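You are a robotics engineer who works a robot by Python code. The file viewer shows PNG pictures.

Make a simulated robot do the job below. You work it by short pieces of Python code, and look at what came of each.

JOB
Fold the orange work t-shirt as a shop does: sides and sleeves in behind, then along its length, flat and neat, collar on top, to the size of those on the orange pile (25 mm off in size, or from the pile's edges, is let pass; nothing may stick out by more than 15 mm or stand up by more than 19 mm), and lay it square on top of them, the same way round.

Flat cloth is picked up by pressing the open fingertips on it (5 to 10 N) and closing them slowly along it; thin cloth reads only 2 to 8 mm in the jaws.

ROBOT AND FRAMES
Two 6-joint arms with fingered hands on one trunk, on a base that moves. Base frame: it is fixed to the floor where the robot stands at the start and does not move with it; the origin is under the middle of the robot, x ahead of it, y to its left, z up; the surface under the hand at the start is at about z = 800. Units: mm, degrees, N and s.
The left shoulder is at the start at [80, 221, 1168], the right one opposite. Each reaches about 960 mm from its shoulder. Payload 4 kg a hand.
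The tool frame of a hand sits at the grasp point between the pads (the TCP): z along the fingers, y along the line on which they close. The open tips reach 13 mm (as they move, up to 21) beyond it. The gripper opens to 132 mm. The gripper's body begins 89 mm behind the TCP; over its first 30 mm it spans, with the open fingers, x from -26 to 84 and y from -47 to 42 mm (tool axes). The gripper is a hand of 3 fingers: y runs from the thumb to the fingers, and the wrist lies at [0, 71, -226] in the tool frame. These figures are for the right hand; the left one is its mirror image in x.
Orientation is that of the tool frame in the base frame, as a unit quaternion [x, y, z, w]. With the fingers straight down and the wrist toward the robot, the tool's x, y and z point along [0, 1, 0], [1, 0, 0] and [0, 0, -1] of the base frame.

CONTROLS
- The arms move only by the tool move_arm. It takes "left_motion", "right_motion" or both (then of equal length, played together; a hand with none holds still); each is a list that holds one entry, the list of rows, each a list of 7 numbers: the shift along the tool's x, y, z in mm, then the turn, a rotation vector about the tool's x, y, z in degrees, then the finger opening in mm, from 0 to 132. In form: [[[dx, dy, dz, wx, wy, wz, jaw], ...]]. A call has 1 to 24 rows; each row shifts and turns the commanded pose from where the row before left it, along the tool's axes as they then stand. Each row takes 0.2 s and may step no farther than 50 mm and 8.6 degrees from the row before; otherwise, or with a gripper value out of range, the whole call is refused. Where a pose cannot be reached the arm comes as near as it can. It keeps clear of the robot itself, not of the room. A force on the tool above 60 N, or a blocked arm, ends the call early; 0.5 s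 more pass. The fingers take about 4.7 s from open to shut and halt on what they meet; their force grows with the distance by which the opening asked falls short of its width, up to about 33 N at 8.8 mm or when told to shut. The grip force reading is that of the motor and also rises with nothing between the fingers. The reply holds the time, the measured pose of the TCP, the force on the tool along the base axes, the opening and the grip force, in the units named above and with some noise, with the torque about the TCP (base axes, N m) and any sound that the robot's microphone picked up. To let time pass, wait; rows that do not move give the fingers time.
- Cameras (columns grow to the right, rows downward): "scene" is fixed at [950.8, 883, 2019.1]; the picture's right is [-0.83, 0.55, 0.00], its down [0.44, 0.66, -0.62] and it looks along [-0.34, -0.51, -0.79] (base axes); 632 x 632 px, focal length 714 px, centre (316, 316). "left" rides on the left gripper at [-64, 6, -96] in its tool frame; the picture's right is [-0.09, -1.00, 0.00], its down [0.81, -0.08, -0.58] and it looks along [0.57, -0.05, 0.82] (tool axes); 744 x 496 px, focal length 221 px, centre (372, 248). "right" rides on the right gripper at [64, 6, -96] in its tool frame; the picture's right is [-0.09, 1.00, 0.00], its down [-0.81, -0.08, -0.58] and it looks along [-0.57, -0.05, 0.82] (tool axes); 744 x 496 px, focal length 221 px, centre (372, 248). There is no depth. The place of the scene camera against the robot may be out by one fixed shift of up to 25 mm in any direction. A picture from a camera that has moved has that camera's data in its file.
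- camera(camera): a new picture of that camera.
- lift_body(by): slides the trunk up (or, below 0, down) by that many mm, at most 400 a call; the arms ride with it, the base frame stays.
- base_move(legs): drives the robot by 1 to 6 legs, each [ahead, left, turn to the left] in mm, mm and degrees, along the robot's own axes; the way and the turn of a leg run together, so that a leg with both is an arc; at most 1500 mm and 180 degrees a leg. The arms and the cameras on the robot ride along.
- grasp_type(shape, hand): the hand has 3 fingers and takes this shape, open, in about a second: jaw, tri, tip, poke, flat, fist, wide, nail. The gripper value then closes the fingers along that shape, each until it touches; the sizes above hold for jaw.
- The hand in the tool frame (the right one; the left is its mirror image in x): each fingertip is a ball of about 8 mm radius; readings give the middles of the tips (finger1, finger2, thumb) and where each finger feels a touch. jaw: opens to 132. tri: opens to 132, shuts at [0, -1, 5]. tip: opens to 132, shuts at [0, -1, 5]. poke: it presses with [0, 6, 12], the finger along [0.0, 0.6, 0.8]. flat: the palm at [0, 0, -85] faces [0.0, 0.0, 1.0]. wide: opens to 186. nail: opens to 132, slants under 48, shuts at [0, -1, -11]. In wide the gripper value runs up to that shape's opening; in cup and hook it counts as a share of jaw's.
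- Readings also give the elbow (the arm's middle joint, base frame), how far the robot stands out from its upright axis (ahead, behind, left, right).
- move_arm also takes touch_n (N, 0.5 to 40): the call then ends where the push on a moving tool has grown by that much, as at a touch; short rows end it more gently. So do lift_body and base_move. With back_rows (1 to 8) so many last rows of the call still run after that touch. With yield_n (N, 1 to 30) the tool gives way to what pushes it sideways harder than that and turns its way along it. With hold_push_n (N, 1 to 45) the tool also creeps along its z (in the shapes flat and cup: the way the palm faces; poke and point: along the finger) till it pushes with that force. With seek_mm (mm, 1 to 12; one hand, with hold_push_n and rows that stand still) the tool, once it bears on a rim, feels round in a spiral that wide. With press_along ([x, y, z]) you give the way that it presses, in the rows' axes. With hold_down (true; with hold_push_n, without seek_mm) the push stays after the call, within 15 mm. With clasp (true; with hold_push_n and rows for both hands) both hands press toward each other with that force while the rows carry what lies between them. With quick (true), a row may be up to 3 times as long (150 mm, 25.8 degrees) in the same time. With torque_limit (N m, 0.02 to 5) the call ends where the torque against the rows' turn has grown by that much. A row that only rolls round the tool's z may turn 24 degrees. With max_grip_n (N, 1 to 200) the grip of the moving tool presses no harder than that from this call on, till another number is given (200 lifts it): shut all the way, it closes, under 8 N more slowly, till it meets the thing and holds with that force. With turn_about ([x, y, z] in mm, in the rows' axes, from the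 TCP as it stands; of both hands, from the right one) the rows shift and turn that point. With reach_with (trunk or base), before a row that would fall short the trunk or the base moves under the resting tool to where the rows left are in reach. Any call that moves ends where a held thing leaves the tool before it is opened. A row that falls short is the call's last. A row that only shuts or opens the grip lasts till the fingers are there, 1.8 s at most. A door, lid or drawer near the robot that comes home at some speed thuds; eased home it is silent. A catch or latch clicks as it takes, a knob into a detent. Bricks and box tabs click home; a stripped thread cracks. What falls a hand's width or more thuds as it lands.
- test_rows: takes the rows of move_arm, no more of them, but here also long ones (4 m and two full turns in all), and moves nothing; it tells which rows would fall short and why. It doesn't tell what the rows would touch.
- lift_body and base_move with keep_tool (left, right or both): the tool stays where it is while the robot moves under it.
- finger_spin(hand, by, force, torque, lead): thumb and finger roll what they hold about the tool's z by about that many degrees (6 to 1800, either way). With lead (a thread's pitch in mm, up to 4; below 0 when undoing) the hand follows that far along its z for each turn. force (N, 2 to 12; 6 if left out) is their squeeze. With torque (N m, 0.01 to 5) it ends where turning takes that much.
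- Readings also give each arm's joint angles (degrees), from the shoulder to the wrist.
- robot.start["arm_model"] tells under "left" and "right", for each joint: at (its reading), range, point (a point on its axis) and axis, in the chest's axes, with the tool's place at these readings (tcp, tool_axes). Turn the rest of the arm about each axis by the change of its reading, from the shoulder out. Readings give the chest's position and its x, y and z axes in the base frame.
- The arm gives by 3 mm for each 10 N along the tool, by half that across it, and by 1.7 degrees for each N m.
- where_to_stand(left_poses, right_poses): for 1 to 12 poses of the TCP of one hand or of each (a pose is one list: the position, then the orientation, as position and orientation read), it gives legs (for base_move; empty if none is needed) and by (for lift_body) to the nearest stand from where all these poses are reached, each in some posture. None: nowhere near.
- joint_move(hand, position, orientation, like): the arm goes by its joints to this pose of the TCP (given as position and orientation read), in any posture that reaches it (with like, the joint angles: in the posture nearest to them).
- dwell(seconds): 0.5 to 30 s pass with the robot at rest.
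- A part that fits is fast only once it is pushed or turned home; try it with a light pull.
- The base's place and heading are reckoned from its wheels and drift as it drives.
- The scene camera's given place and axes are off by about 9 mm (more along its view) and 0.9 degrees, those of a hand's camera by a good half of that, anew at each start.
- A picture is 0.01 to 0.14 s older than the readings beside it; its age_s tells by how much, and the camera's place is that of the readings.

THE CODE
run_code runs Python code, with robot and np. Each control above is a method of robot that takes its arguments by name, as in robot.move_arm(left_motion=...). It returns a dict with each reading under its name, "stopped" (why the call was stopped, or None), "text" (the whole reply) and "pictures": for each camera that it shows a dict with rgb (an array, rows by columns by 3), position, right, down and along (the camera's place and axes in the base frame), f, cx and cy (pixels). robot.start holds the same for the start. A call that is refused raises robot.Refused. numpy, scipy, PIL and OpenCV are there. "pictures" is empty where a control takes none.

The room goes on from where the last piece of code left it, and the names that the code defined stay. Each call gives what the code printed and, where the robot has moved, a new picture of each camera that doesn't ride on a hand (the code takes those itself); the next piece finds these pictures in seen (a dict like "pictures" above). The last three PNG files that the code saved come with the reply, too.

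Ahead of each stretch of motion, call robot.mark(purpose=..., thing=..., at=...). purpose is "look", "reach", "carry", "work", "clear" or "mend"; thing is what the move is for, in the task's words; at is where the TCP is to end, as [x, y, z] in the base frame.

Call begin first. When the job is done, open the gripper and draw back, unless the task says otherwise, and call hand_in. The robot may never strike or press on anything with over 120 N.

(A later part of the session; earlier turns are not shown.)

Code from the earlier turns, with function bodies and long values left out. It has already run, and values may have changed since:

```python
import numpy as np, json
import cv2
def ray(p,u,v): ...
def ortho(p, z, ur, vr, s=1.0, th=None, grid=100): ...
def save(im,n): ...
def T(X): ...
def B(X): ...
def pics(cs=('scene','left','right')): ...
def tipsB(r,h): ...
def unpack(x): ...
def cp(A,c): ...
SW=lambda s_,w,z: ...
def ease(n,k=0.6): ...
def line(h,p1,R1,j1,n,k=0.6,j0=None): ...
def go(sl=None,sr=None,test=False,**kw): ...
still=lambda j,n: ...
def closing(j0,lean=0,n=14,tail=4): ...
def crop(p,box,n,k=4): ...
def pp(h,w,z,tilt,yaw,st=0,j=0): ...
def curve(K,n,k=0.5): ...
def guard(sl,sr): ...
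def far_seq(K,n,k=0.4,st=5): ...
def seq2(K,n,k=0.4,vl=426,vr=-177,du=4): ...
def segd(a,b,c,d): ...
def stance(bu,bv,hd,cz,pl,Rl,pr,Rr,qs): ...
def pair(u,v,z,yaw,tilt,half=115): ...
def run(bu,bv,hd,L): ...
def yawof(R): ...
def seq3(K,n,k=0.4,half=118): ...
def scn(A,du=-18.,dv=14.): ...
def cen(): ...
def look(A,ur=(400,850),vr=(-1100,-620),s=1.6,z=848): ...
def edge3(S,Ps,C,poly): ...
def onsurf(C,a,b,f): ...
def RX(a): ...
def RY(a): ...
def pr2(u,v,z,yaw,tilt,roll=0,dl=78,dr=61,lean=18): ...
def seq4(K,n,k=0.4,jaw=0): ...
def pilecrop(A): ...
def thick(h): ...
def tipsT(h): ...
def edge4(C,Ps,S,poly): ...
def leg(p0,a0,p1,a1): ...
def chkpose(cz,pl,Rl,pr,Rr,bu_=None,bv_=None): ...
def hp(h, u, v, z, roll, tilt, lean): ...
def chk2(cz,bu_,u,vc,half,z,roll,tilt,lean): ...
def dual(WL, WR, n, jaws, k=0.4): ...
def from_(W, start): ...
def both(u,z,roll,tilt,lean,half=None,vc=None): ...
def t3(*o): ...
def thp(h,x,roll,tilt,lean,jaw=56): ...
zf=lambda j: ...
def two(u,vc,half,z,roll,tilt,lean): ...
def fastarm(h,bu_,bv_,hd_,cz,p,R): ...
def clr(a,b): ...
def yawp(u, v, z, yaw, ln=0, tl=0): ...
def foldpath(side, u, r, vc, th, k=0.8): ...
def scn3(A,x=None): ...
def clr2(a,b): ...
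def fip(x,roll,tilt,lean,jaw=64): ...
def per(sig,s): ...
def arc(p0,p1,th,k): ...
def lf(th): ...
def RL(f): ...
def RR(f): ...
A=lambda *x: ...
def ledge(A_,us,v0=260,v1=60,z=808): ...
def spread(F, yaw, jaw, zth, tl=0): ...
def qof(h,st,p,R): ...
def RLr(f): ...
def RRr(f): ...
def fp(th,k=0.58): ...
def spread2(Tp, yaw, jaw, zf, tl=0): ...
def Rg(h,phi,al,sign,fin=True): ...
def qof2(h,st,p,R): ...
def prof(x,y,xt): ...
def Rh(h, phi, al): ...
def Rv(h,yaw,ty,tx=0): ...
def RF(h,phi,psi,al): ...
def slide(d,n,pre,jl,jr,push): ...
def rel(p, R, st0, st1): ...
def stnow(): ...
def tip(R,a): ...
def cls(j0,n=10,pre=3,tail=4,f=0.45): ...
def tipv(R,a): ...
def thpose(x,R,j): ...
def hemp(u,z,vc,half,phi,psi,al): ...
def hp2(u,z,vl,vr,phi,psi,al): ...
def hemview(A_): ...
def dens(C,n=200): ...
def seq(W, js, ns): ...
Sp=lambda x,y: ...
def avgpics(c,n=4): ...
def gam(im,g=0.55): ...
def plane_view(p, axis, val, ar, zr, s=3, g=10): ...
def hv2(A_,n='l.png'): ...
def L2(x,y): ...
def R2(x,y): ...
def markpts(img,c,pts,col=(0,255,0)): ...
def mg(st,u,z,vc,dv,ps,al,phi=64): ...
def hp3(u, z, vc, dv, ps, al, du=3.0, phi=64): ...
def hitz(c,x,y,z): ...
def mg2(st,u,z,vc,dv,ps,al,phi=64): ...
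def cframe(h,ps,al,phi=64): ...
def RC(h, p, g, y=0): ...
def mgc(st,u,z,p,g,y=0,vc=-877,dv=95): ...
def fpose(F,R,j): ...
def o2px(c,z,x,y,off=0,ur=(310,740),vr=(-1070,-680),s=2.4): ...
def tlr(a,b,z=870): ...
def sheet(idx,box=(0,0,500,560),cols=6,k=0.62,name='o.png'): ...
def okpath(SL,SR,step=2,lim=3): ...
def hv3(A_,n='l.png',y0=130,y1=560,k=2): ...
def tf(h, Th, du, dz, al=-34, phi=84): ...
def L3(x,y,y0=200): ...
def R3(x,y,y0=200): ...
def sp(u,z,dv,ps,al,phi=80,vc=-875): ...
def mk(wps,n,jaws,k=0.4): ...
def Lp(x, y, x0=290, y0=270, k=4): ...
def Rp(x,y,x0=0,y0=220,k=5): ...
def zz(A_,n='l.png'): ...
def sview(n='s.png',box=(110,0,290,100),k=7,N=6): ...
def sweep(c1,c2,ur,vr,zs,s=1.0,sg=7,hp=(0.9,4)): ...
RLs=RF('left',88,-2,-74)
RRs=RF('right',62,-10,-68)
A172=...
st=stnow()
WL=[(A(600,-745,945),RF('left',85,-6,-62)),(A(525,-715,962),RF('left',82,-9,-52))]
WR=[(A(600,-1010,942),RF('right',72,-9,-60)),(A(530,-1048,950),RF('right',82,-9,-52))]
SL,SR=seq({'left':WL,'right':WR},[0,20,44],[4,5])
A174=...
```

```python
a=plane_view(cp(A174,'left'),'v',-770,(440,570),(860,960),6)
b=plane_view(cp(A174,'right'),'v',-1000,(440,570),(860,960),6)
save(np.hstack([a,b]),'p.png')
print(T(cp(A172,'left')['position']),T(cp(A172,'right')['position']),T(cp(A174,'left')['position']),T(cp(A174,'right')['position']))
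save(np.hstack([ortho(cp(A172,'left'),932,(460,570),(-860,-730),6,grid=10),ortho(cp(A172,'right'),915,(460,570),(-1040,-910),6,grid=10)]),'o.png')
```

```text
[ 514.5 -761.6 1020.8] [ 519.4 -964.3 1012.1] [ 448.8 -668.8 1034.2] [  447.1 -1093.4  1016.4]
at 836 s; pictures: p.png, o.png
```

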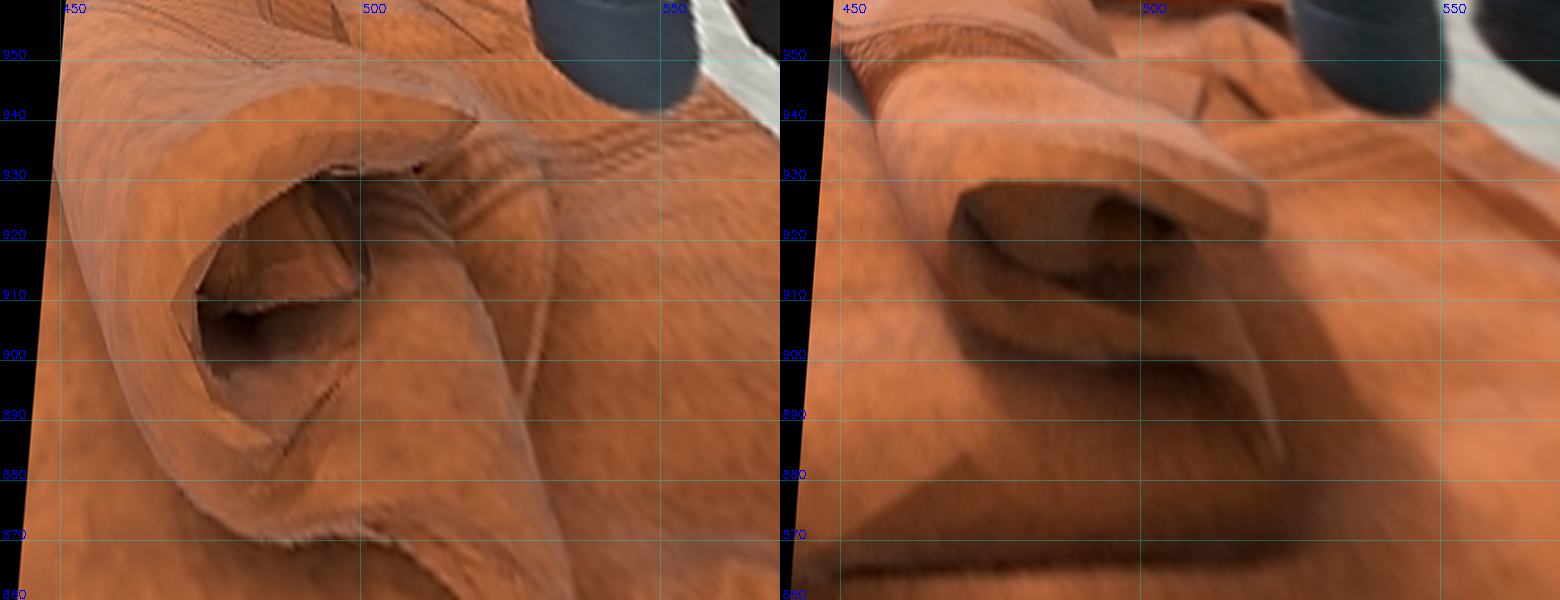

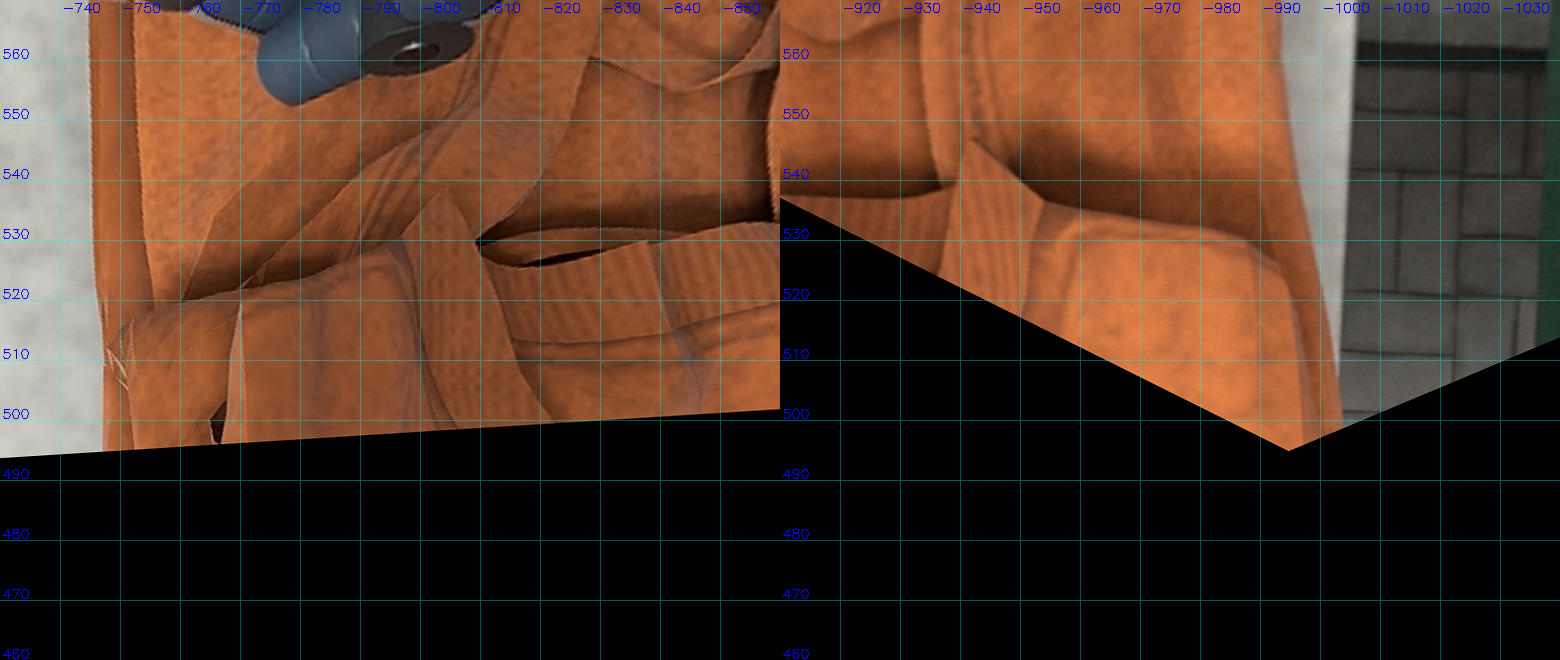

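```python
RL=RF('left',84,-6,-46);RR=RF('right',84,-5,-46)
WL=[thpose((497,-742,923),RL,38),thpose((497,-779,920),RL,32)]
WR=[thpose((499,-1024,916),RR,38),thpose((499,-987,913),RR,32)]
SL,SR=seq({'left':WL,'right':WR},[44,38,32],[5,5])
if okpath(SL,SR) and guard(SL,SR):
    r=go(SL,SR);print(tipsT('left'),tipsT('right'))
    A175=pics();hv3(A175,y0=200,y1=600)
```

```text
[6, 6, 7, 7, 8, 8] [10, 9, 8, 9, 9, 9]
t 839.1 stopped None base [-447.7, -752.9, -25.1] chest [-442.8, -755.0, 1381.0]
  left T [ 496.4 -793.   940.8] F [-0.7  2.4  1.1] gap 31.5 gf 0.0 q [-2.3, 20.1, 0.0, 94.7, 4.0, -107.9, -78.6]
  right T [ 498.8 -972.7  932.9] F [-0.6  0.4  0.2] gap 30.2 gf 0.0 q [-3.4, 22.5, 0.0, 89.9, 4.0, -106.3, -81.3]
[array([ 484.4, -815.1,  952.7]), array([ 509.1, -812.3,  955.4]), array([ 496.6, -778. ,  920.5])] [array([ 487.9, -949.7,  943.7]), array([ 511.4, -951.8,  946.2]), array([ 498.4, -987.8,  911.9])]
at 839 s; pictures: scene, l.png
```

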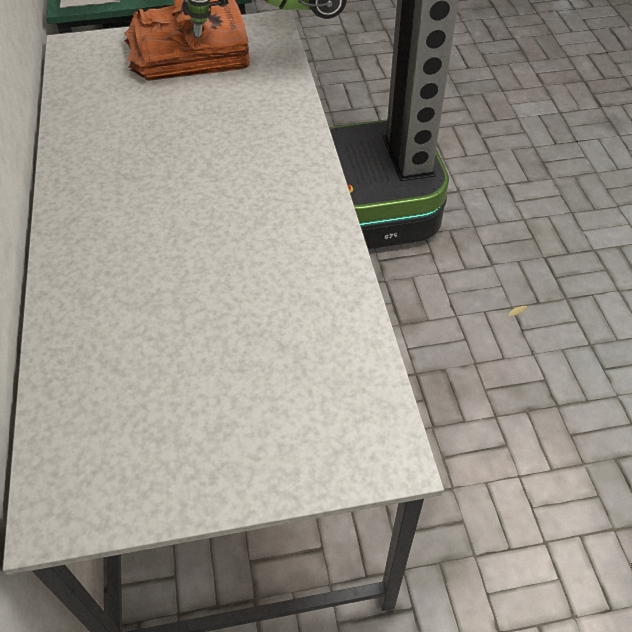

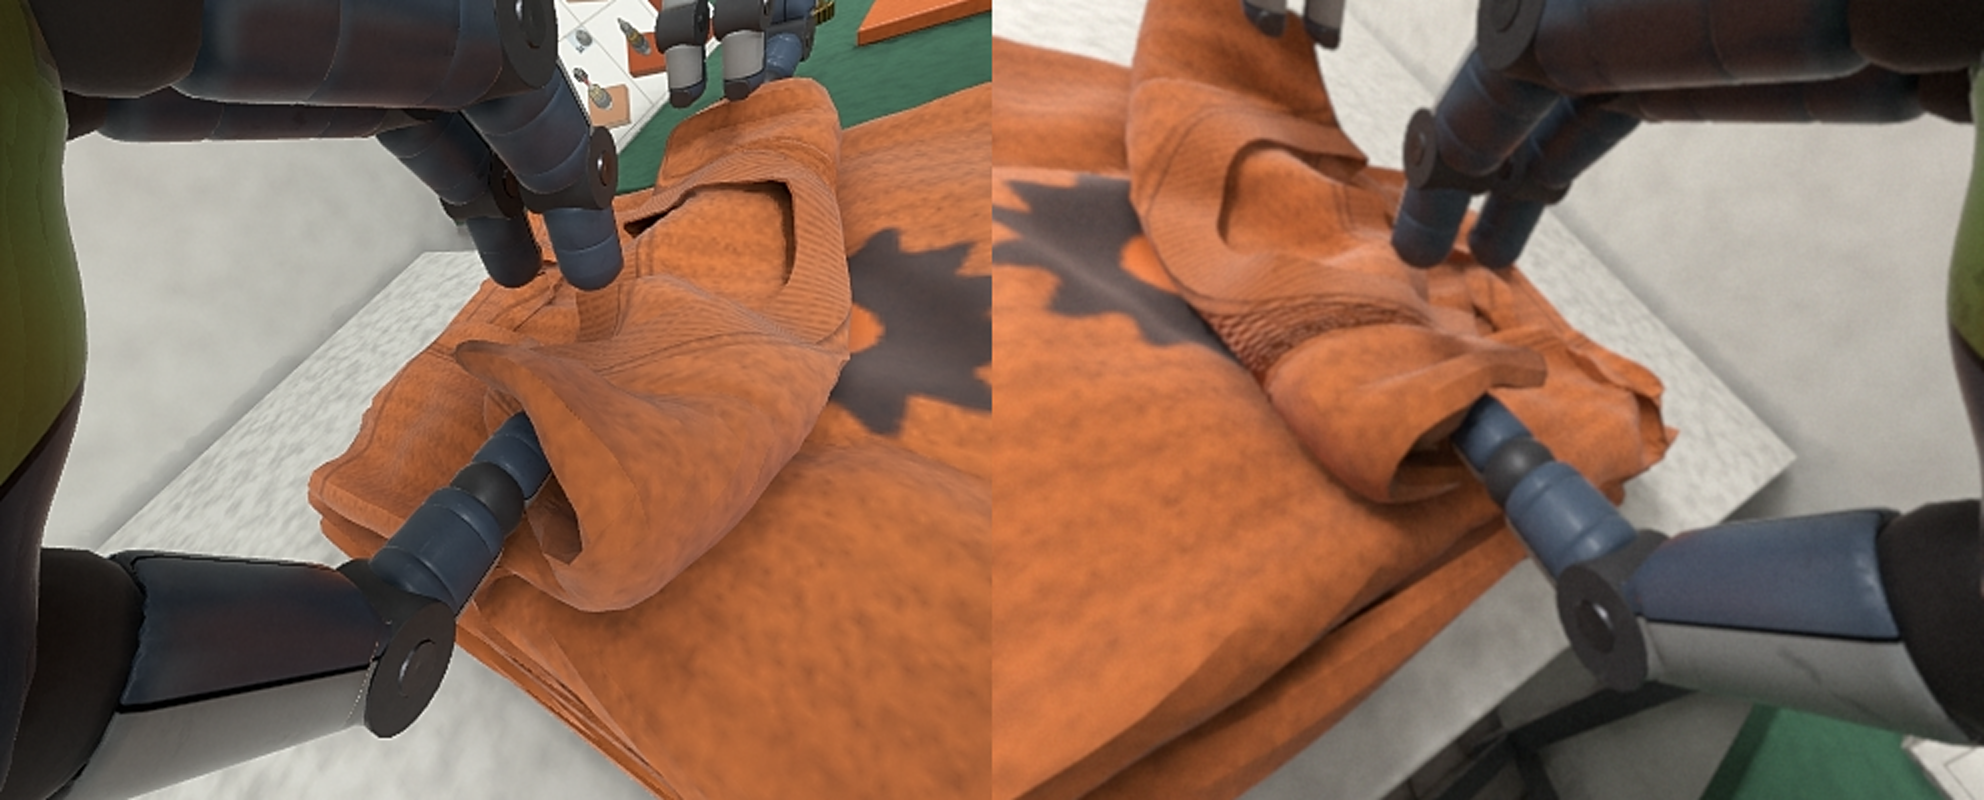

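```python
SL=[];SR=[]
for j,aL,aR,dz in((29,-48,-53,0),(25,-50,-58,0),(20,-51,-58,0),(15,-51,-56,0.5),(10,-50,-53,1),(6,-48,-50,2),(2,-46,-47,3),(0,-46,-46,3),(0,-46,-46,3)):
    SL.append((*thpose((497,-780,919+dz),RF('left',84,-6,aL),max(j,7)),j));SR.append((*thpose((499,-986,910+dz),RF('right',84,-5,aR),max(j,7)),j))
if okpath(SL,SR) and guard(SL,SR):
    r=go(SL,SR);print(tipsT('left'),tipsT('right'))
    A176=pics();hv3(A176,y0=200,y1=600)
```

```text
[7, 7, 7, 9, 9, 9] [8, 7, 8, 10, 10, 10]
t 841.6 stopped None base [-447.7, -752.9, -25.1] chest [-442.8, -755.0, 1381.0]
  left T [ 497.  -785.4  933.1] F [-0.9  1.7  0.9] gap 7.8 gf 33.0 q [-1.7, 19.9, 0.0, 93.8, 3.4, -107.1, -79.6]
  right T [ 498.3 -979.8  924.6] F [-1.5  1.2  0.3] gap 12.6 gf 33.0 q [-2.6, 22.2, 0.0, 88.9, 4.1, -105.4, -82.1]
[array([ 485.3, -794.3,  935.5]), array([ 509.9, -790.6,  936. ]), array([ 497.2, -781.7,  929.9])] [array([ 486.7, -970.9,  928.2]), array([ 510.9, -973.6,  928.6]), array([ 498. , -984.8,  921.5])]
at 842 s; pictures: scene, l.png
```

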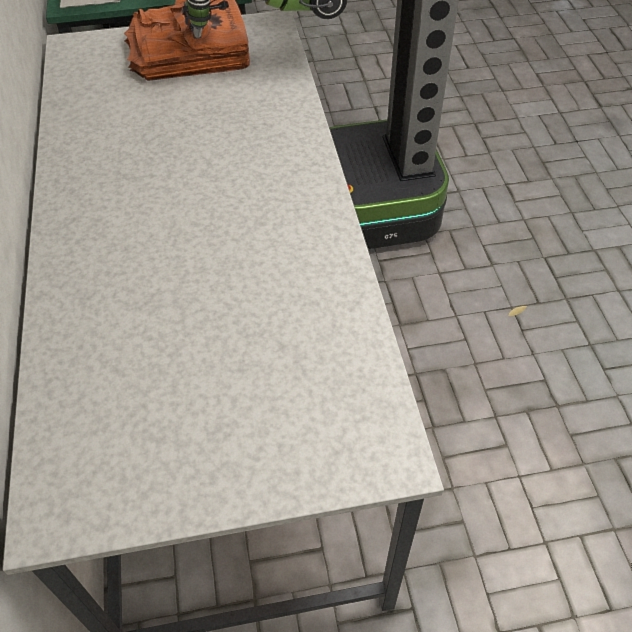

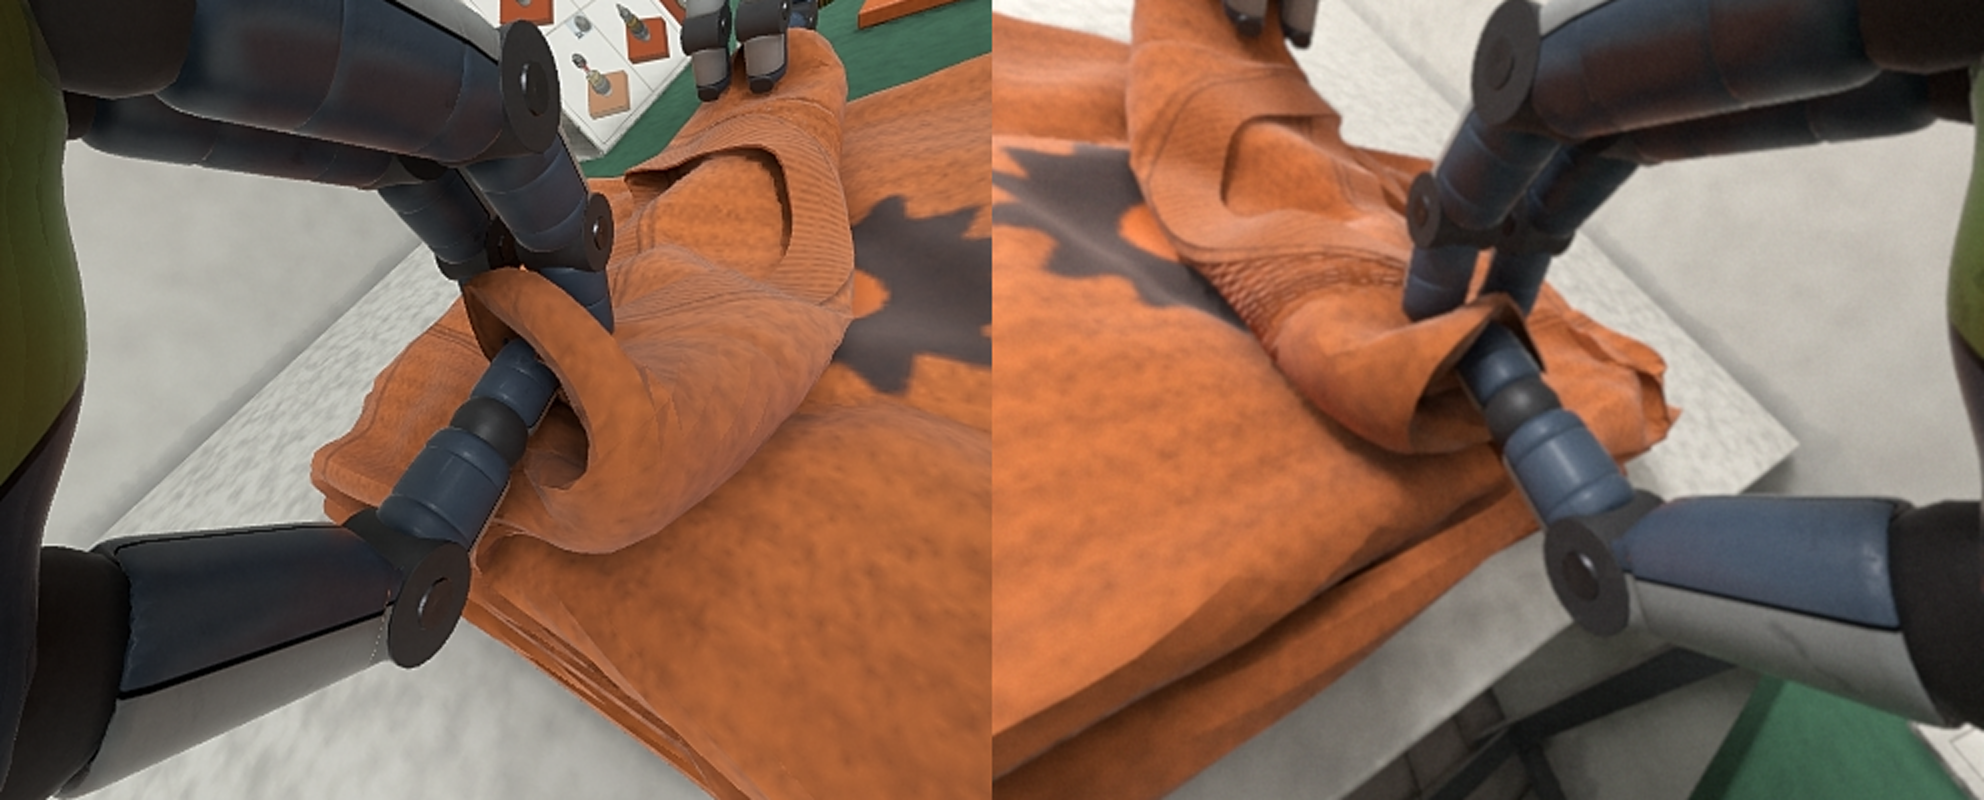

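```python
VC=-877
WL=[(A(520,VC+103,948),RF('left',85,-7,-44)),(A(565,VC+111,946),RF('left',87,-6,-42)),(A(604,VC+114,926),RF('left',88,-4,-40))]
WR=[(A(520,VC-108,946),RF('right',85,-6,-44)),(A(565,VC-112,946),RF('right',87,-5,-42)),(A(604,VC-114,926),RF('right',88,-4,-40))]
SL,SR=seq({'left':WL,'right':WR},[0,0,0,0],[4,4,4])
if okpath(SL,SR) and guard(SL,SR):
    robot.mark(purpose='mend',thing='orange t-shirt: lay the chest over the hem',at=list(B(A(638,-760,890))))
    r=go(SL,SR)
    A177=pics();hv3(A177,y0=100,y1=640);sc=sview()
```

```text
[8, 9, 11, 13, 16, 20, 23] [10, 10, 12, 14, 17, 22, 26]
t 844.7 stopped None base [-447.7, -752.9, -25.1] chest [-442.0, -755.4, 1381.0]
  left T [ 603.7 -763.2  925.3] F [-0.9  1.9  1.5] gap 7.8 gf 32.9 q [3.3, 39.0, 0.0, 59.3, 10.4, -93.6, -88.5]
  right T [ 604.5 -991.   926.1] F [-1.3  1.  -0.3] gap 12.6 gf 32.6 q [0.5, 42.7, 0.0, 52.9, 10.2, -91.4, -90.2]
at 845 s; pictures: scene, l.png, s.png
```

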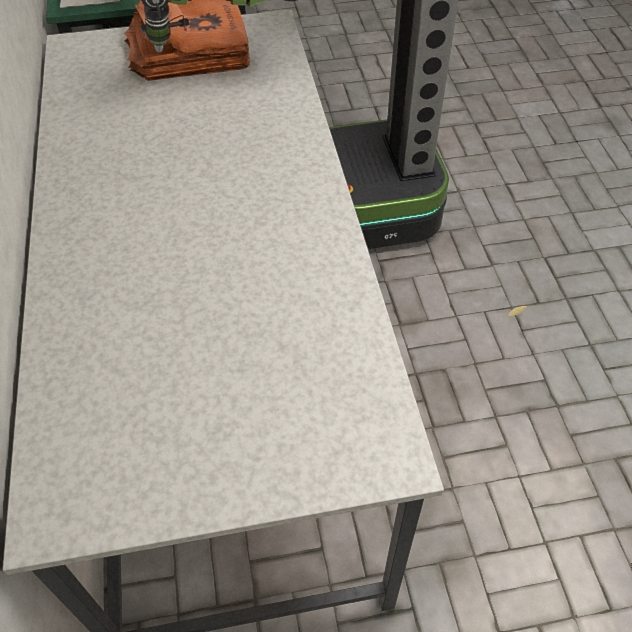

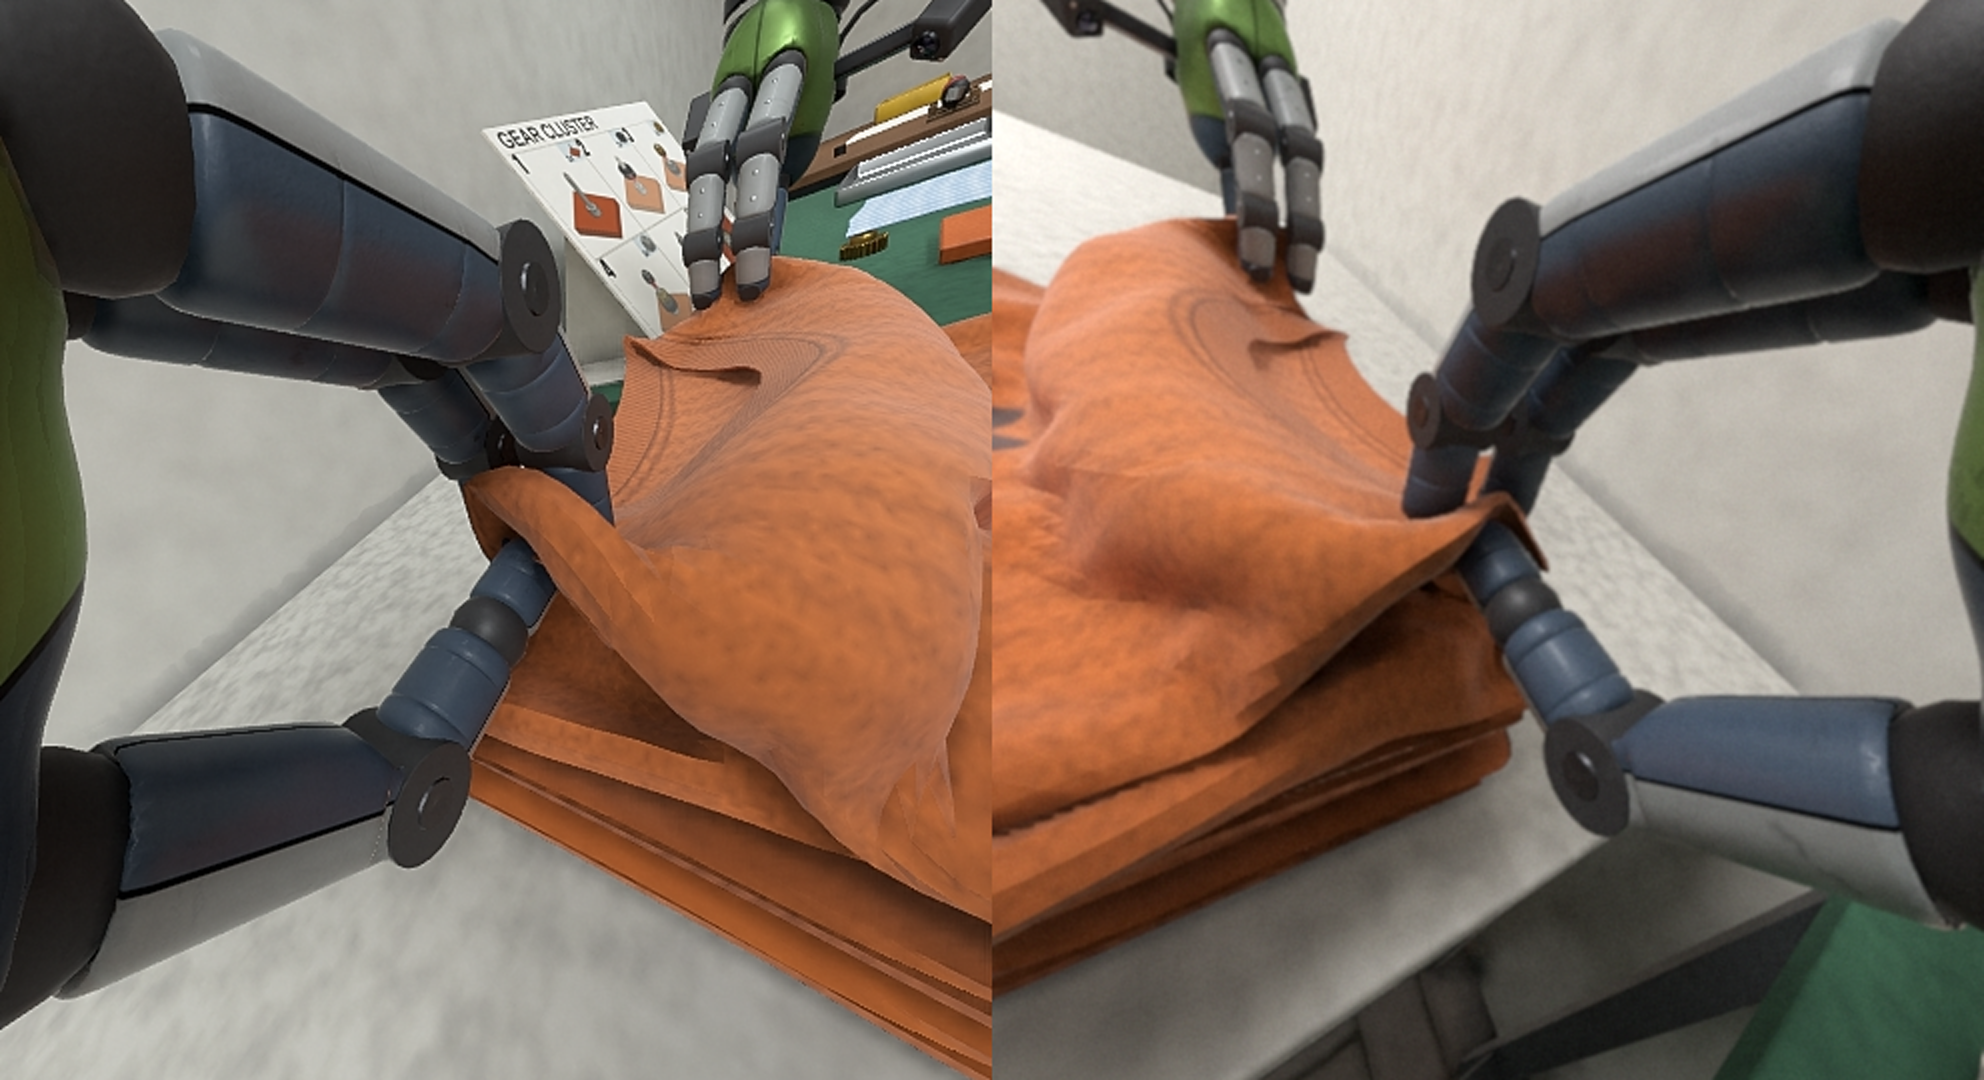

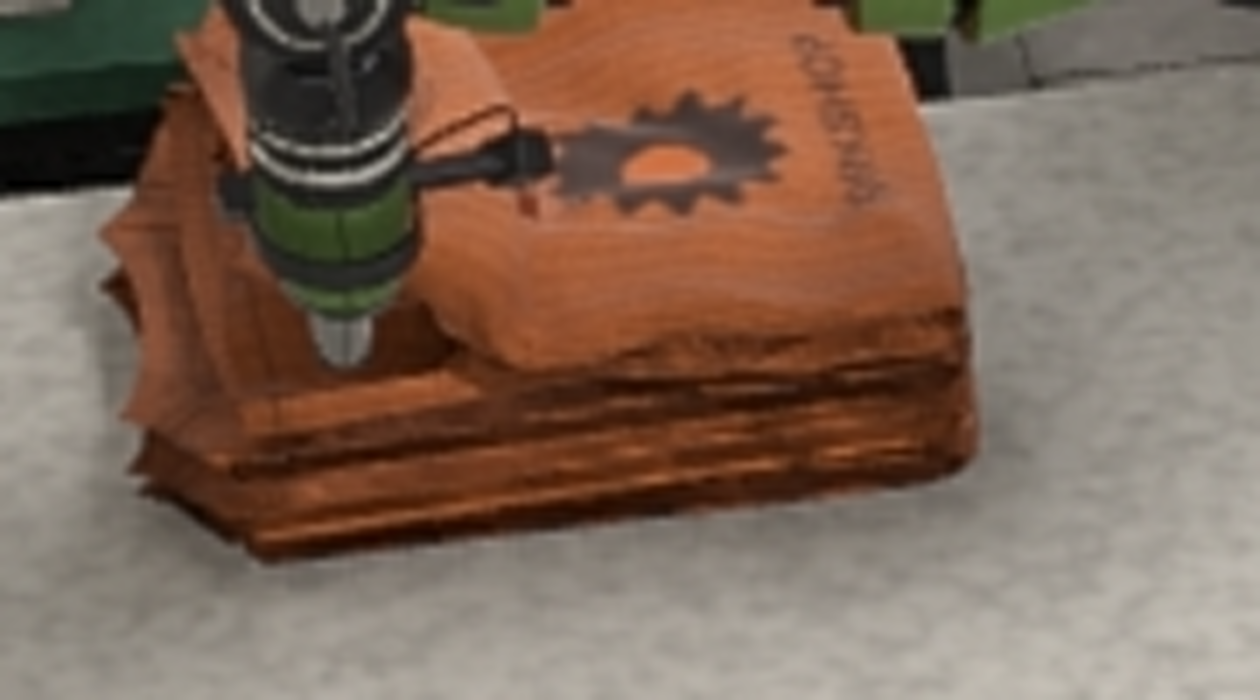

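```python
WL=[(A(636,VC+118,905),RF('left',89,-3,-38))]
WR=[(A(636,VC-118,905),RF('right',89,-3,-38))]
SL,SR=seq({'left':WL,'right':WR},[0,0],[5])
if okpath(SL,SR) and guard(SL,SR):
    r=go(SL,SR)
    A178=pics();hv3(A178,y0=100,y1=640);sc=sview()
```

```text
[25, 29, 24, 24] [28, 28, 2, 2]
at 845 s; pictures: none, as the robot has not moved
```

```python
WL=[(A(636,VC+118,905),RF('left',89,-7,-39))]
WR=[(A(636,VC-118,905),RF('right',89,-7,-39))]
SL,SR=seq({'left':WL,'right':WR},[0,0],[5])
if okpath(SL,SR) and guard(SL,SR):
    r=go(SL,SR)
    A178=pics();hv3(A178,y0=100,y1=640);sc=sview()
```

```text
[25, 30, 35, 35] [28, 34, 22, 22]
t 847.2 stopped None base [-447.7, -752.9, -25.1] chest [-441.4, -755.6, 1381.0]
  left T [ 635.8 -759.   904.8] F [-1.4  1.9  1.3] gap 7.7 gf 32.9 q [3.8, 45.7, 0.0, 43.4, 11.2, -82.6, -92.7]
  right T [ 636.2 -994.8  904. ] F [-1.2  2.3  0.6] gap 12.5 gf 33.6 q [1.1, 51.1, 0.0, 33.0, 11.5, -77.9, -94.7]
at 848 s; pictures: scene, l.png, s.png
```

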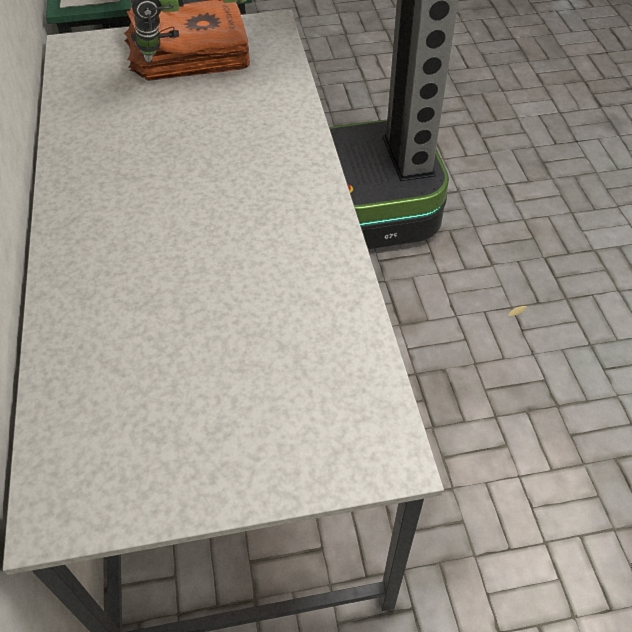

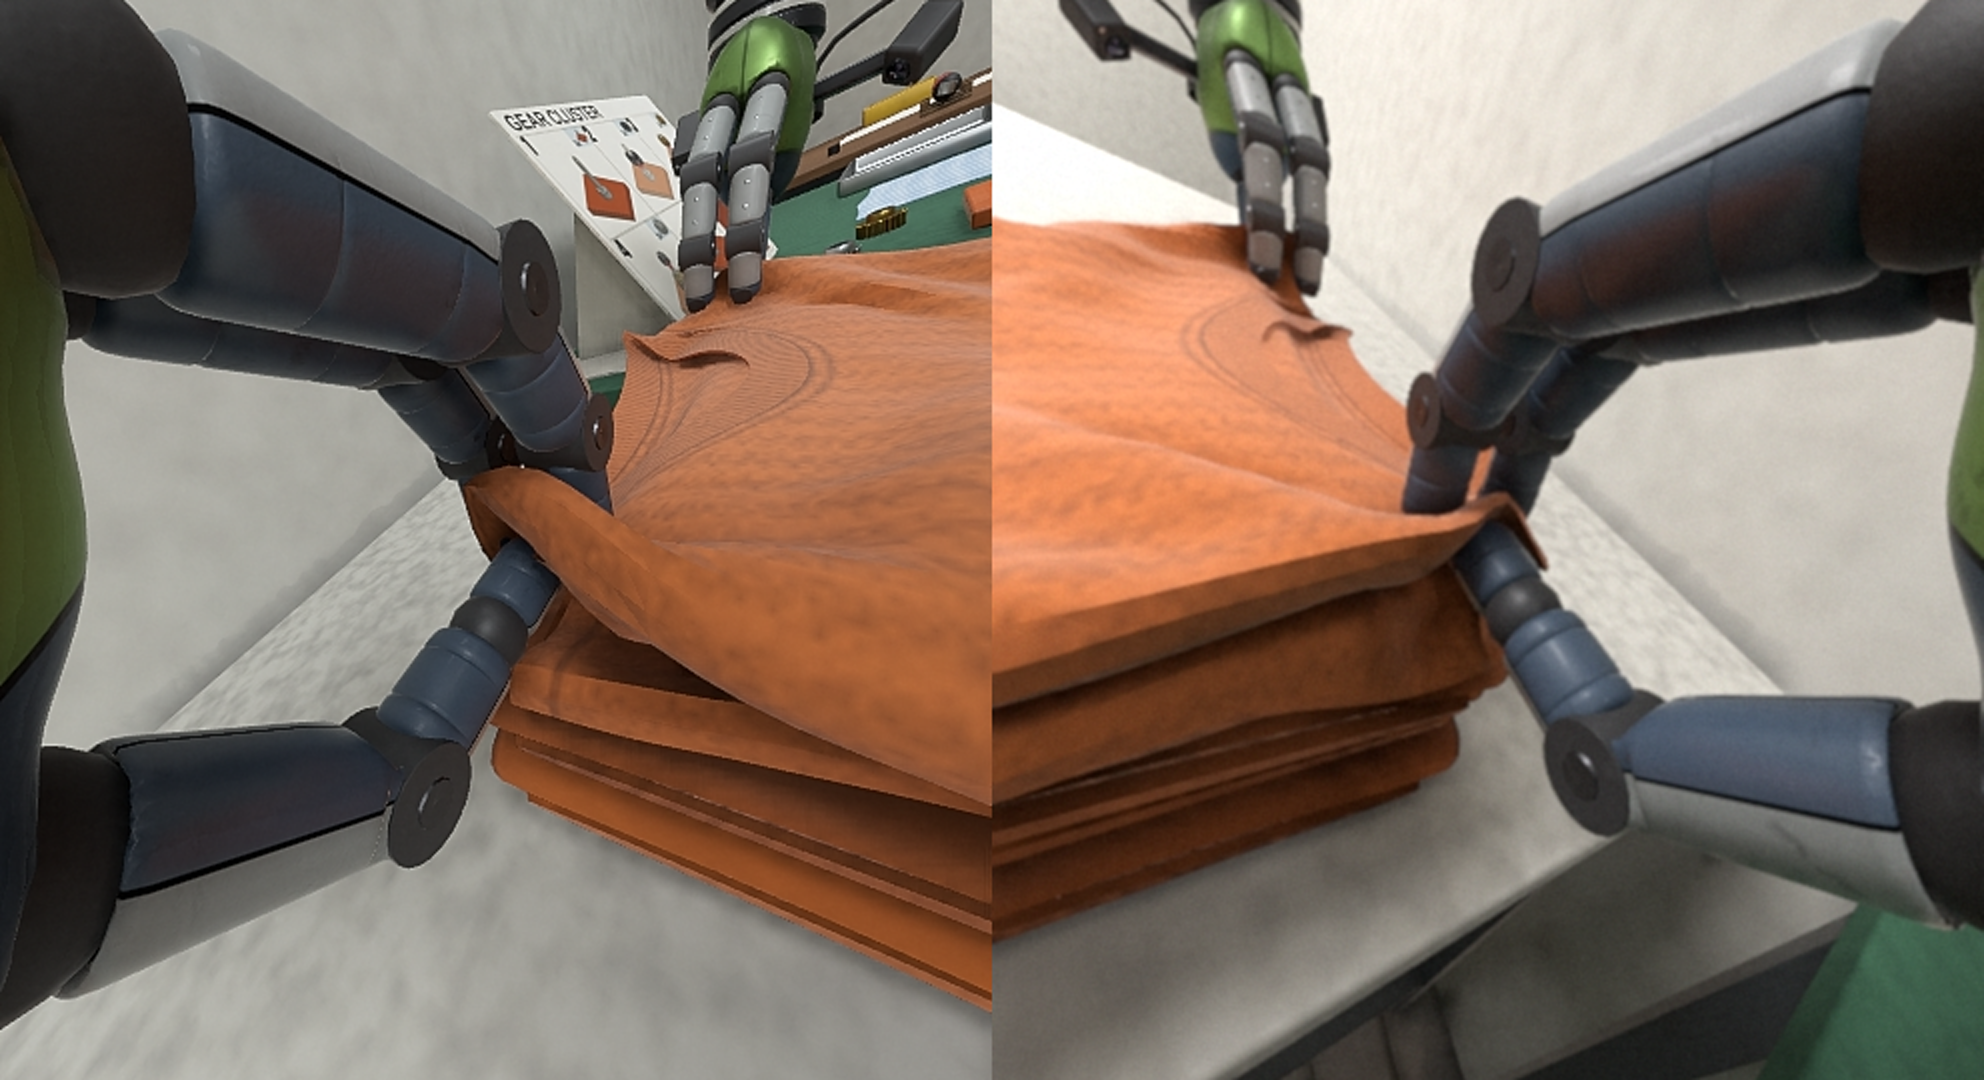

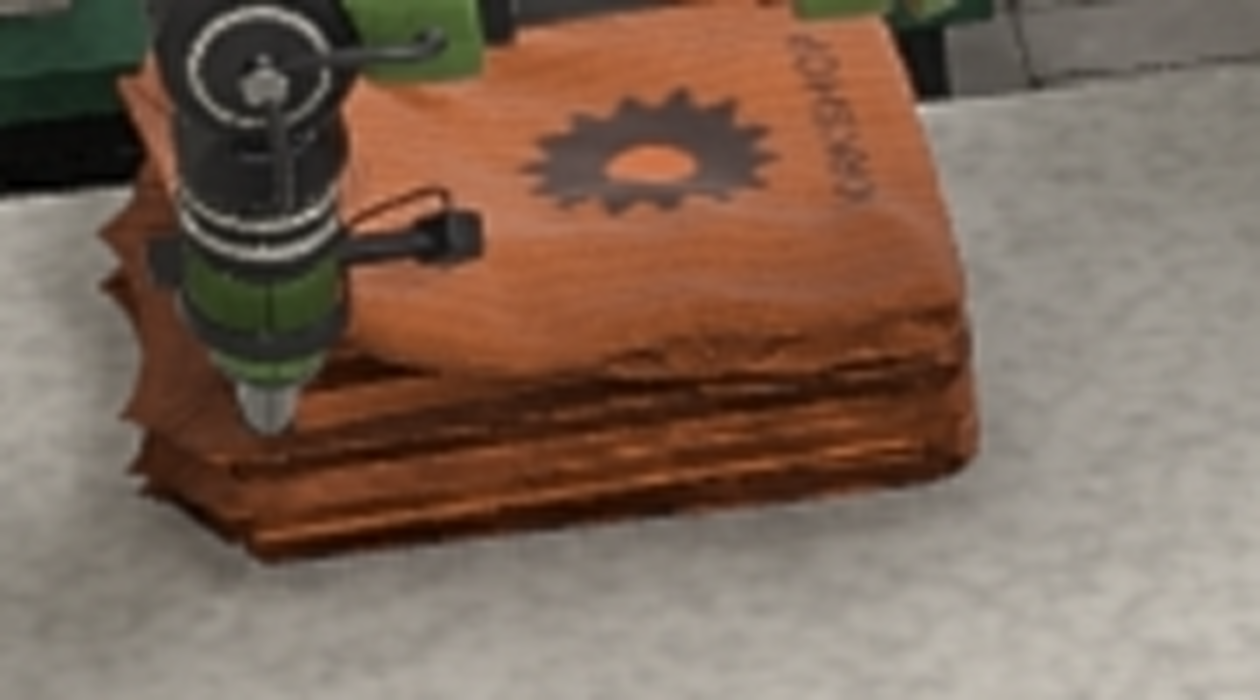

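```python
cl=cp(A178,'left');cr=cp(A178,'right');S=dict(scn3(A178));S['rgb']=sc
def Lh(x,y,y0=100,k=2): return (y0+y/k,496-x/k)
def Rh(x,y,y0=100,k=2): return (744-(y0+y/k),x/k-496)
def hitv(c,x,y,v):
    d=T(ray(c,x,y));P=T(c['position']);return (P+d*(v-P[1])/d[1]).round(1)
print('R neck',[hitv(cl,*Lh(626,333),v) for v in(-945,-950,-955)])
print('L neck',[hitv(cr,*Rh(1351,332),v) for v in(-800,-805,-810)])
save(ortho(S,880,(300,740),(-1060,-680),2.5,grid=20),'o.png')
save(ortho(S,858,(300,740),(-1060,-680),2.5,grid=20),'o2.png')
```

```text
R neck [array([ 676.9, -945. ,  910.5]), array([ 678.9, -950. ,  909.5]), array([ 681. , -955. ,  908.4])]
L neck [array([ 667.6, -800. ,  899.1]), array([ 665.6, -805. ,  900.2]), array([ 663.7, -810. ,  901.4])]
at 848 s; pictures: o.png, o2.png
```

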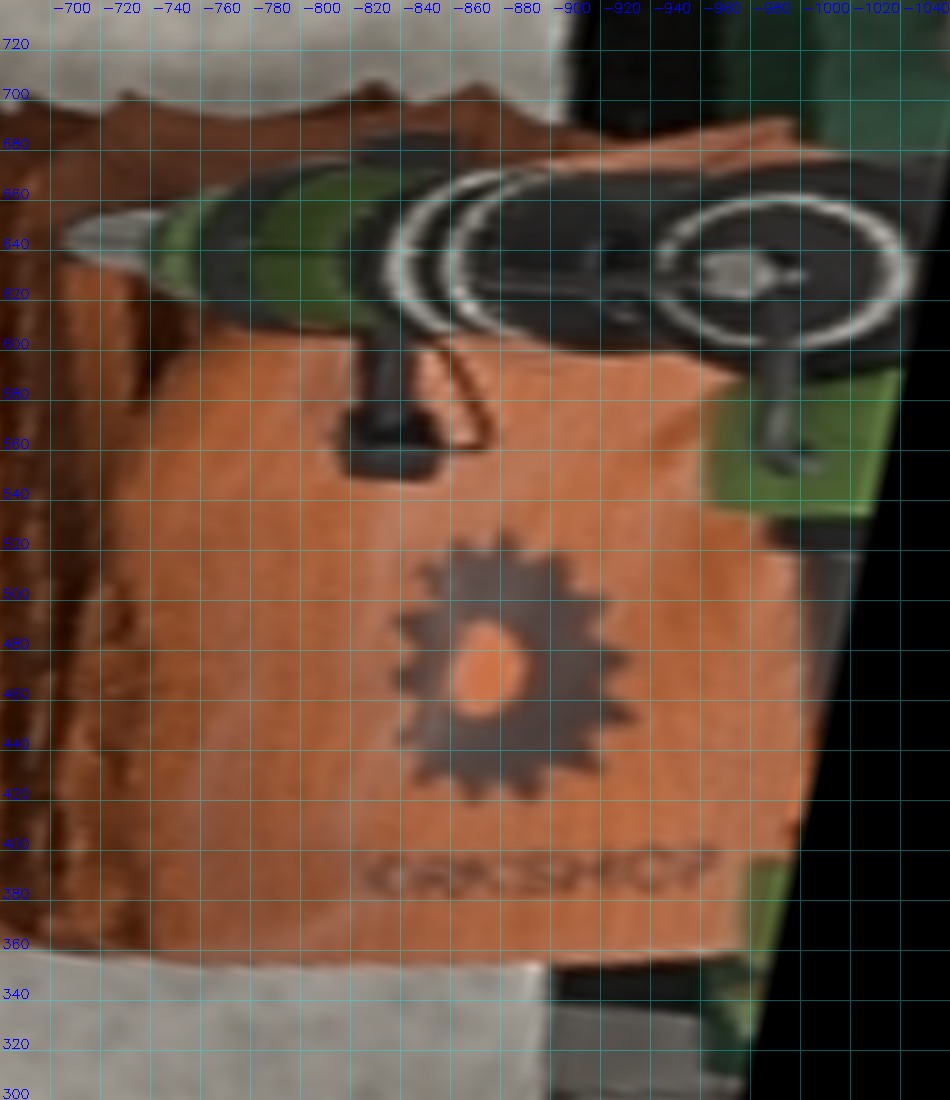

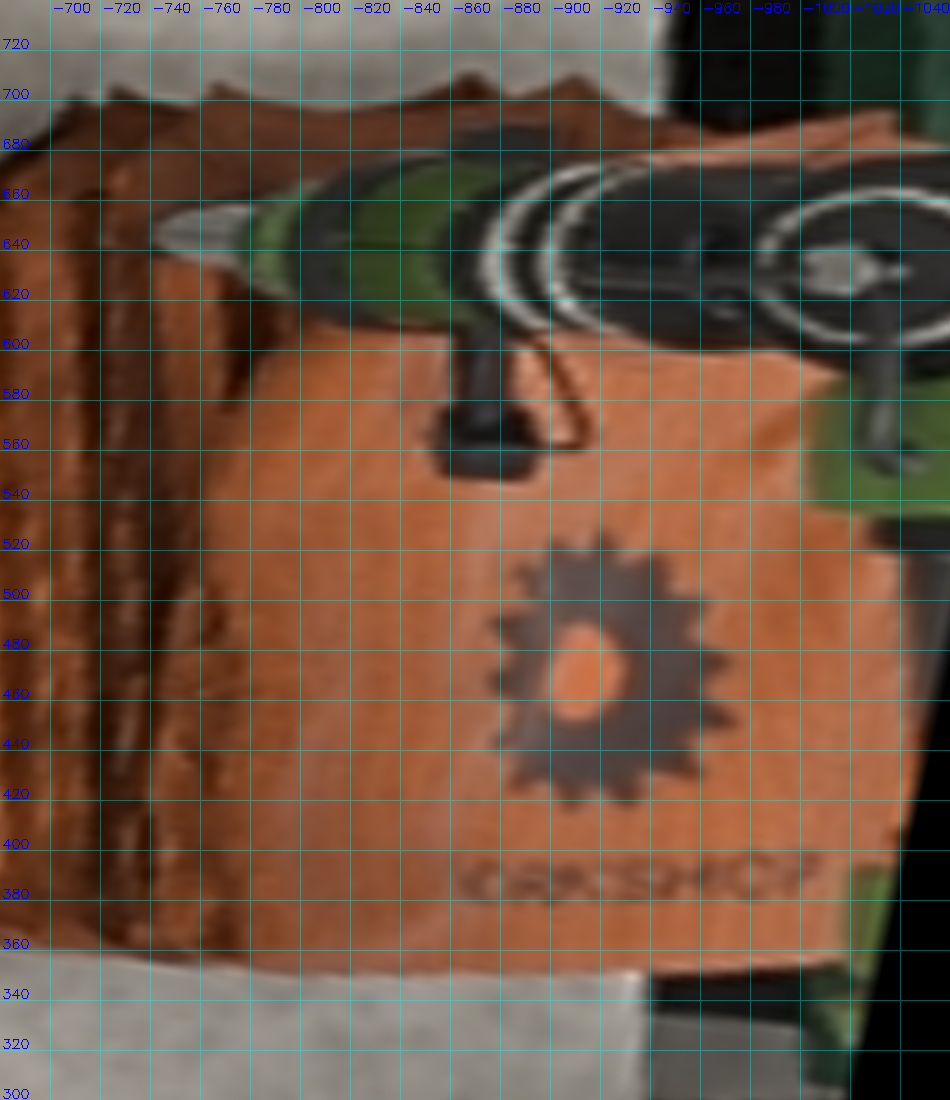

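```python
sc178=sc.copy()
WL=[(A(656,VC+120,908),RF('left',90,-10,-39))]
WR=[(A(648,VC-117,908),RF('right',88,-10,-39))]
SL,SR=seq({'left':WL,'right':WR},[0,0],[5])
if okpath(SL,SR) and guard(SL,SR):
    r=go(SL,SR)
    A179=pics();hv3(A179,y0=100,y1=640);sc=avgpics('scene',6).astype(np.uint8)
    save(np.vstack([cv2.resize(k[0:85,115:265],None,fx=8,fy=8,interpolation=cv2.INTER_CUBIC) for k in (sc178,sc)]),'s.png')
```

```text
[34, 31, 27, 27] [20, 21, 23, 23]
t 849.9 stopped None base [-447.7, -752.9, -25.1] chest [-441.3, -755.6, 1381.0]
  left T [ 656.6 -757.1  908.2] F [-1.4  1.2  0.6] gap 7.7 gf 33.1 q [4.1, 49.4, 0.0, 36.7, 12.1, -76.7, -94.8]
  right T [ 647.6 -994.4  908.4] F [-1.7  2.4  0.3] gap 12.5 gf 33.1 q [1.0, 49.7, 0.0, 36.0, 11.9, -75.8, -94.0]
at 851 s; pictures: scene, l.png, s.png
```

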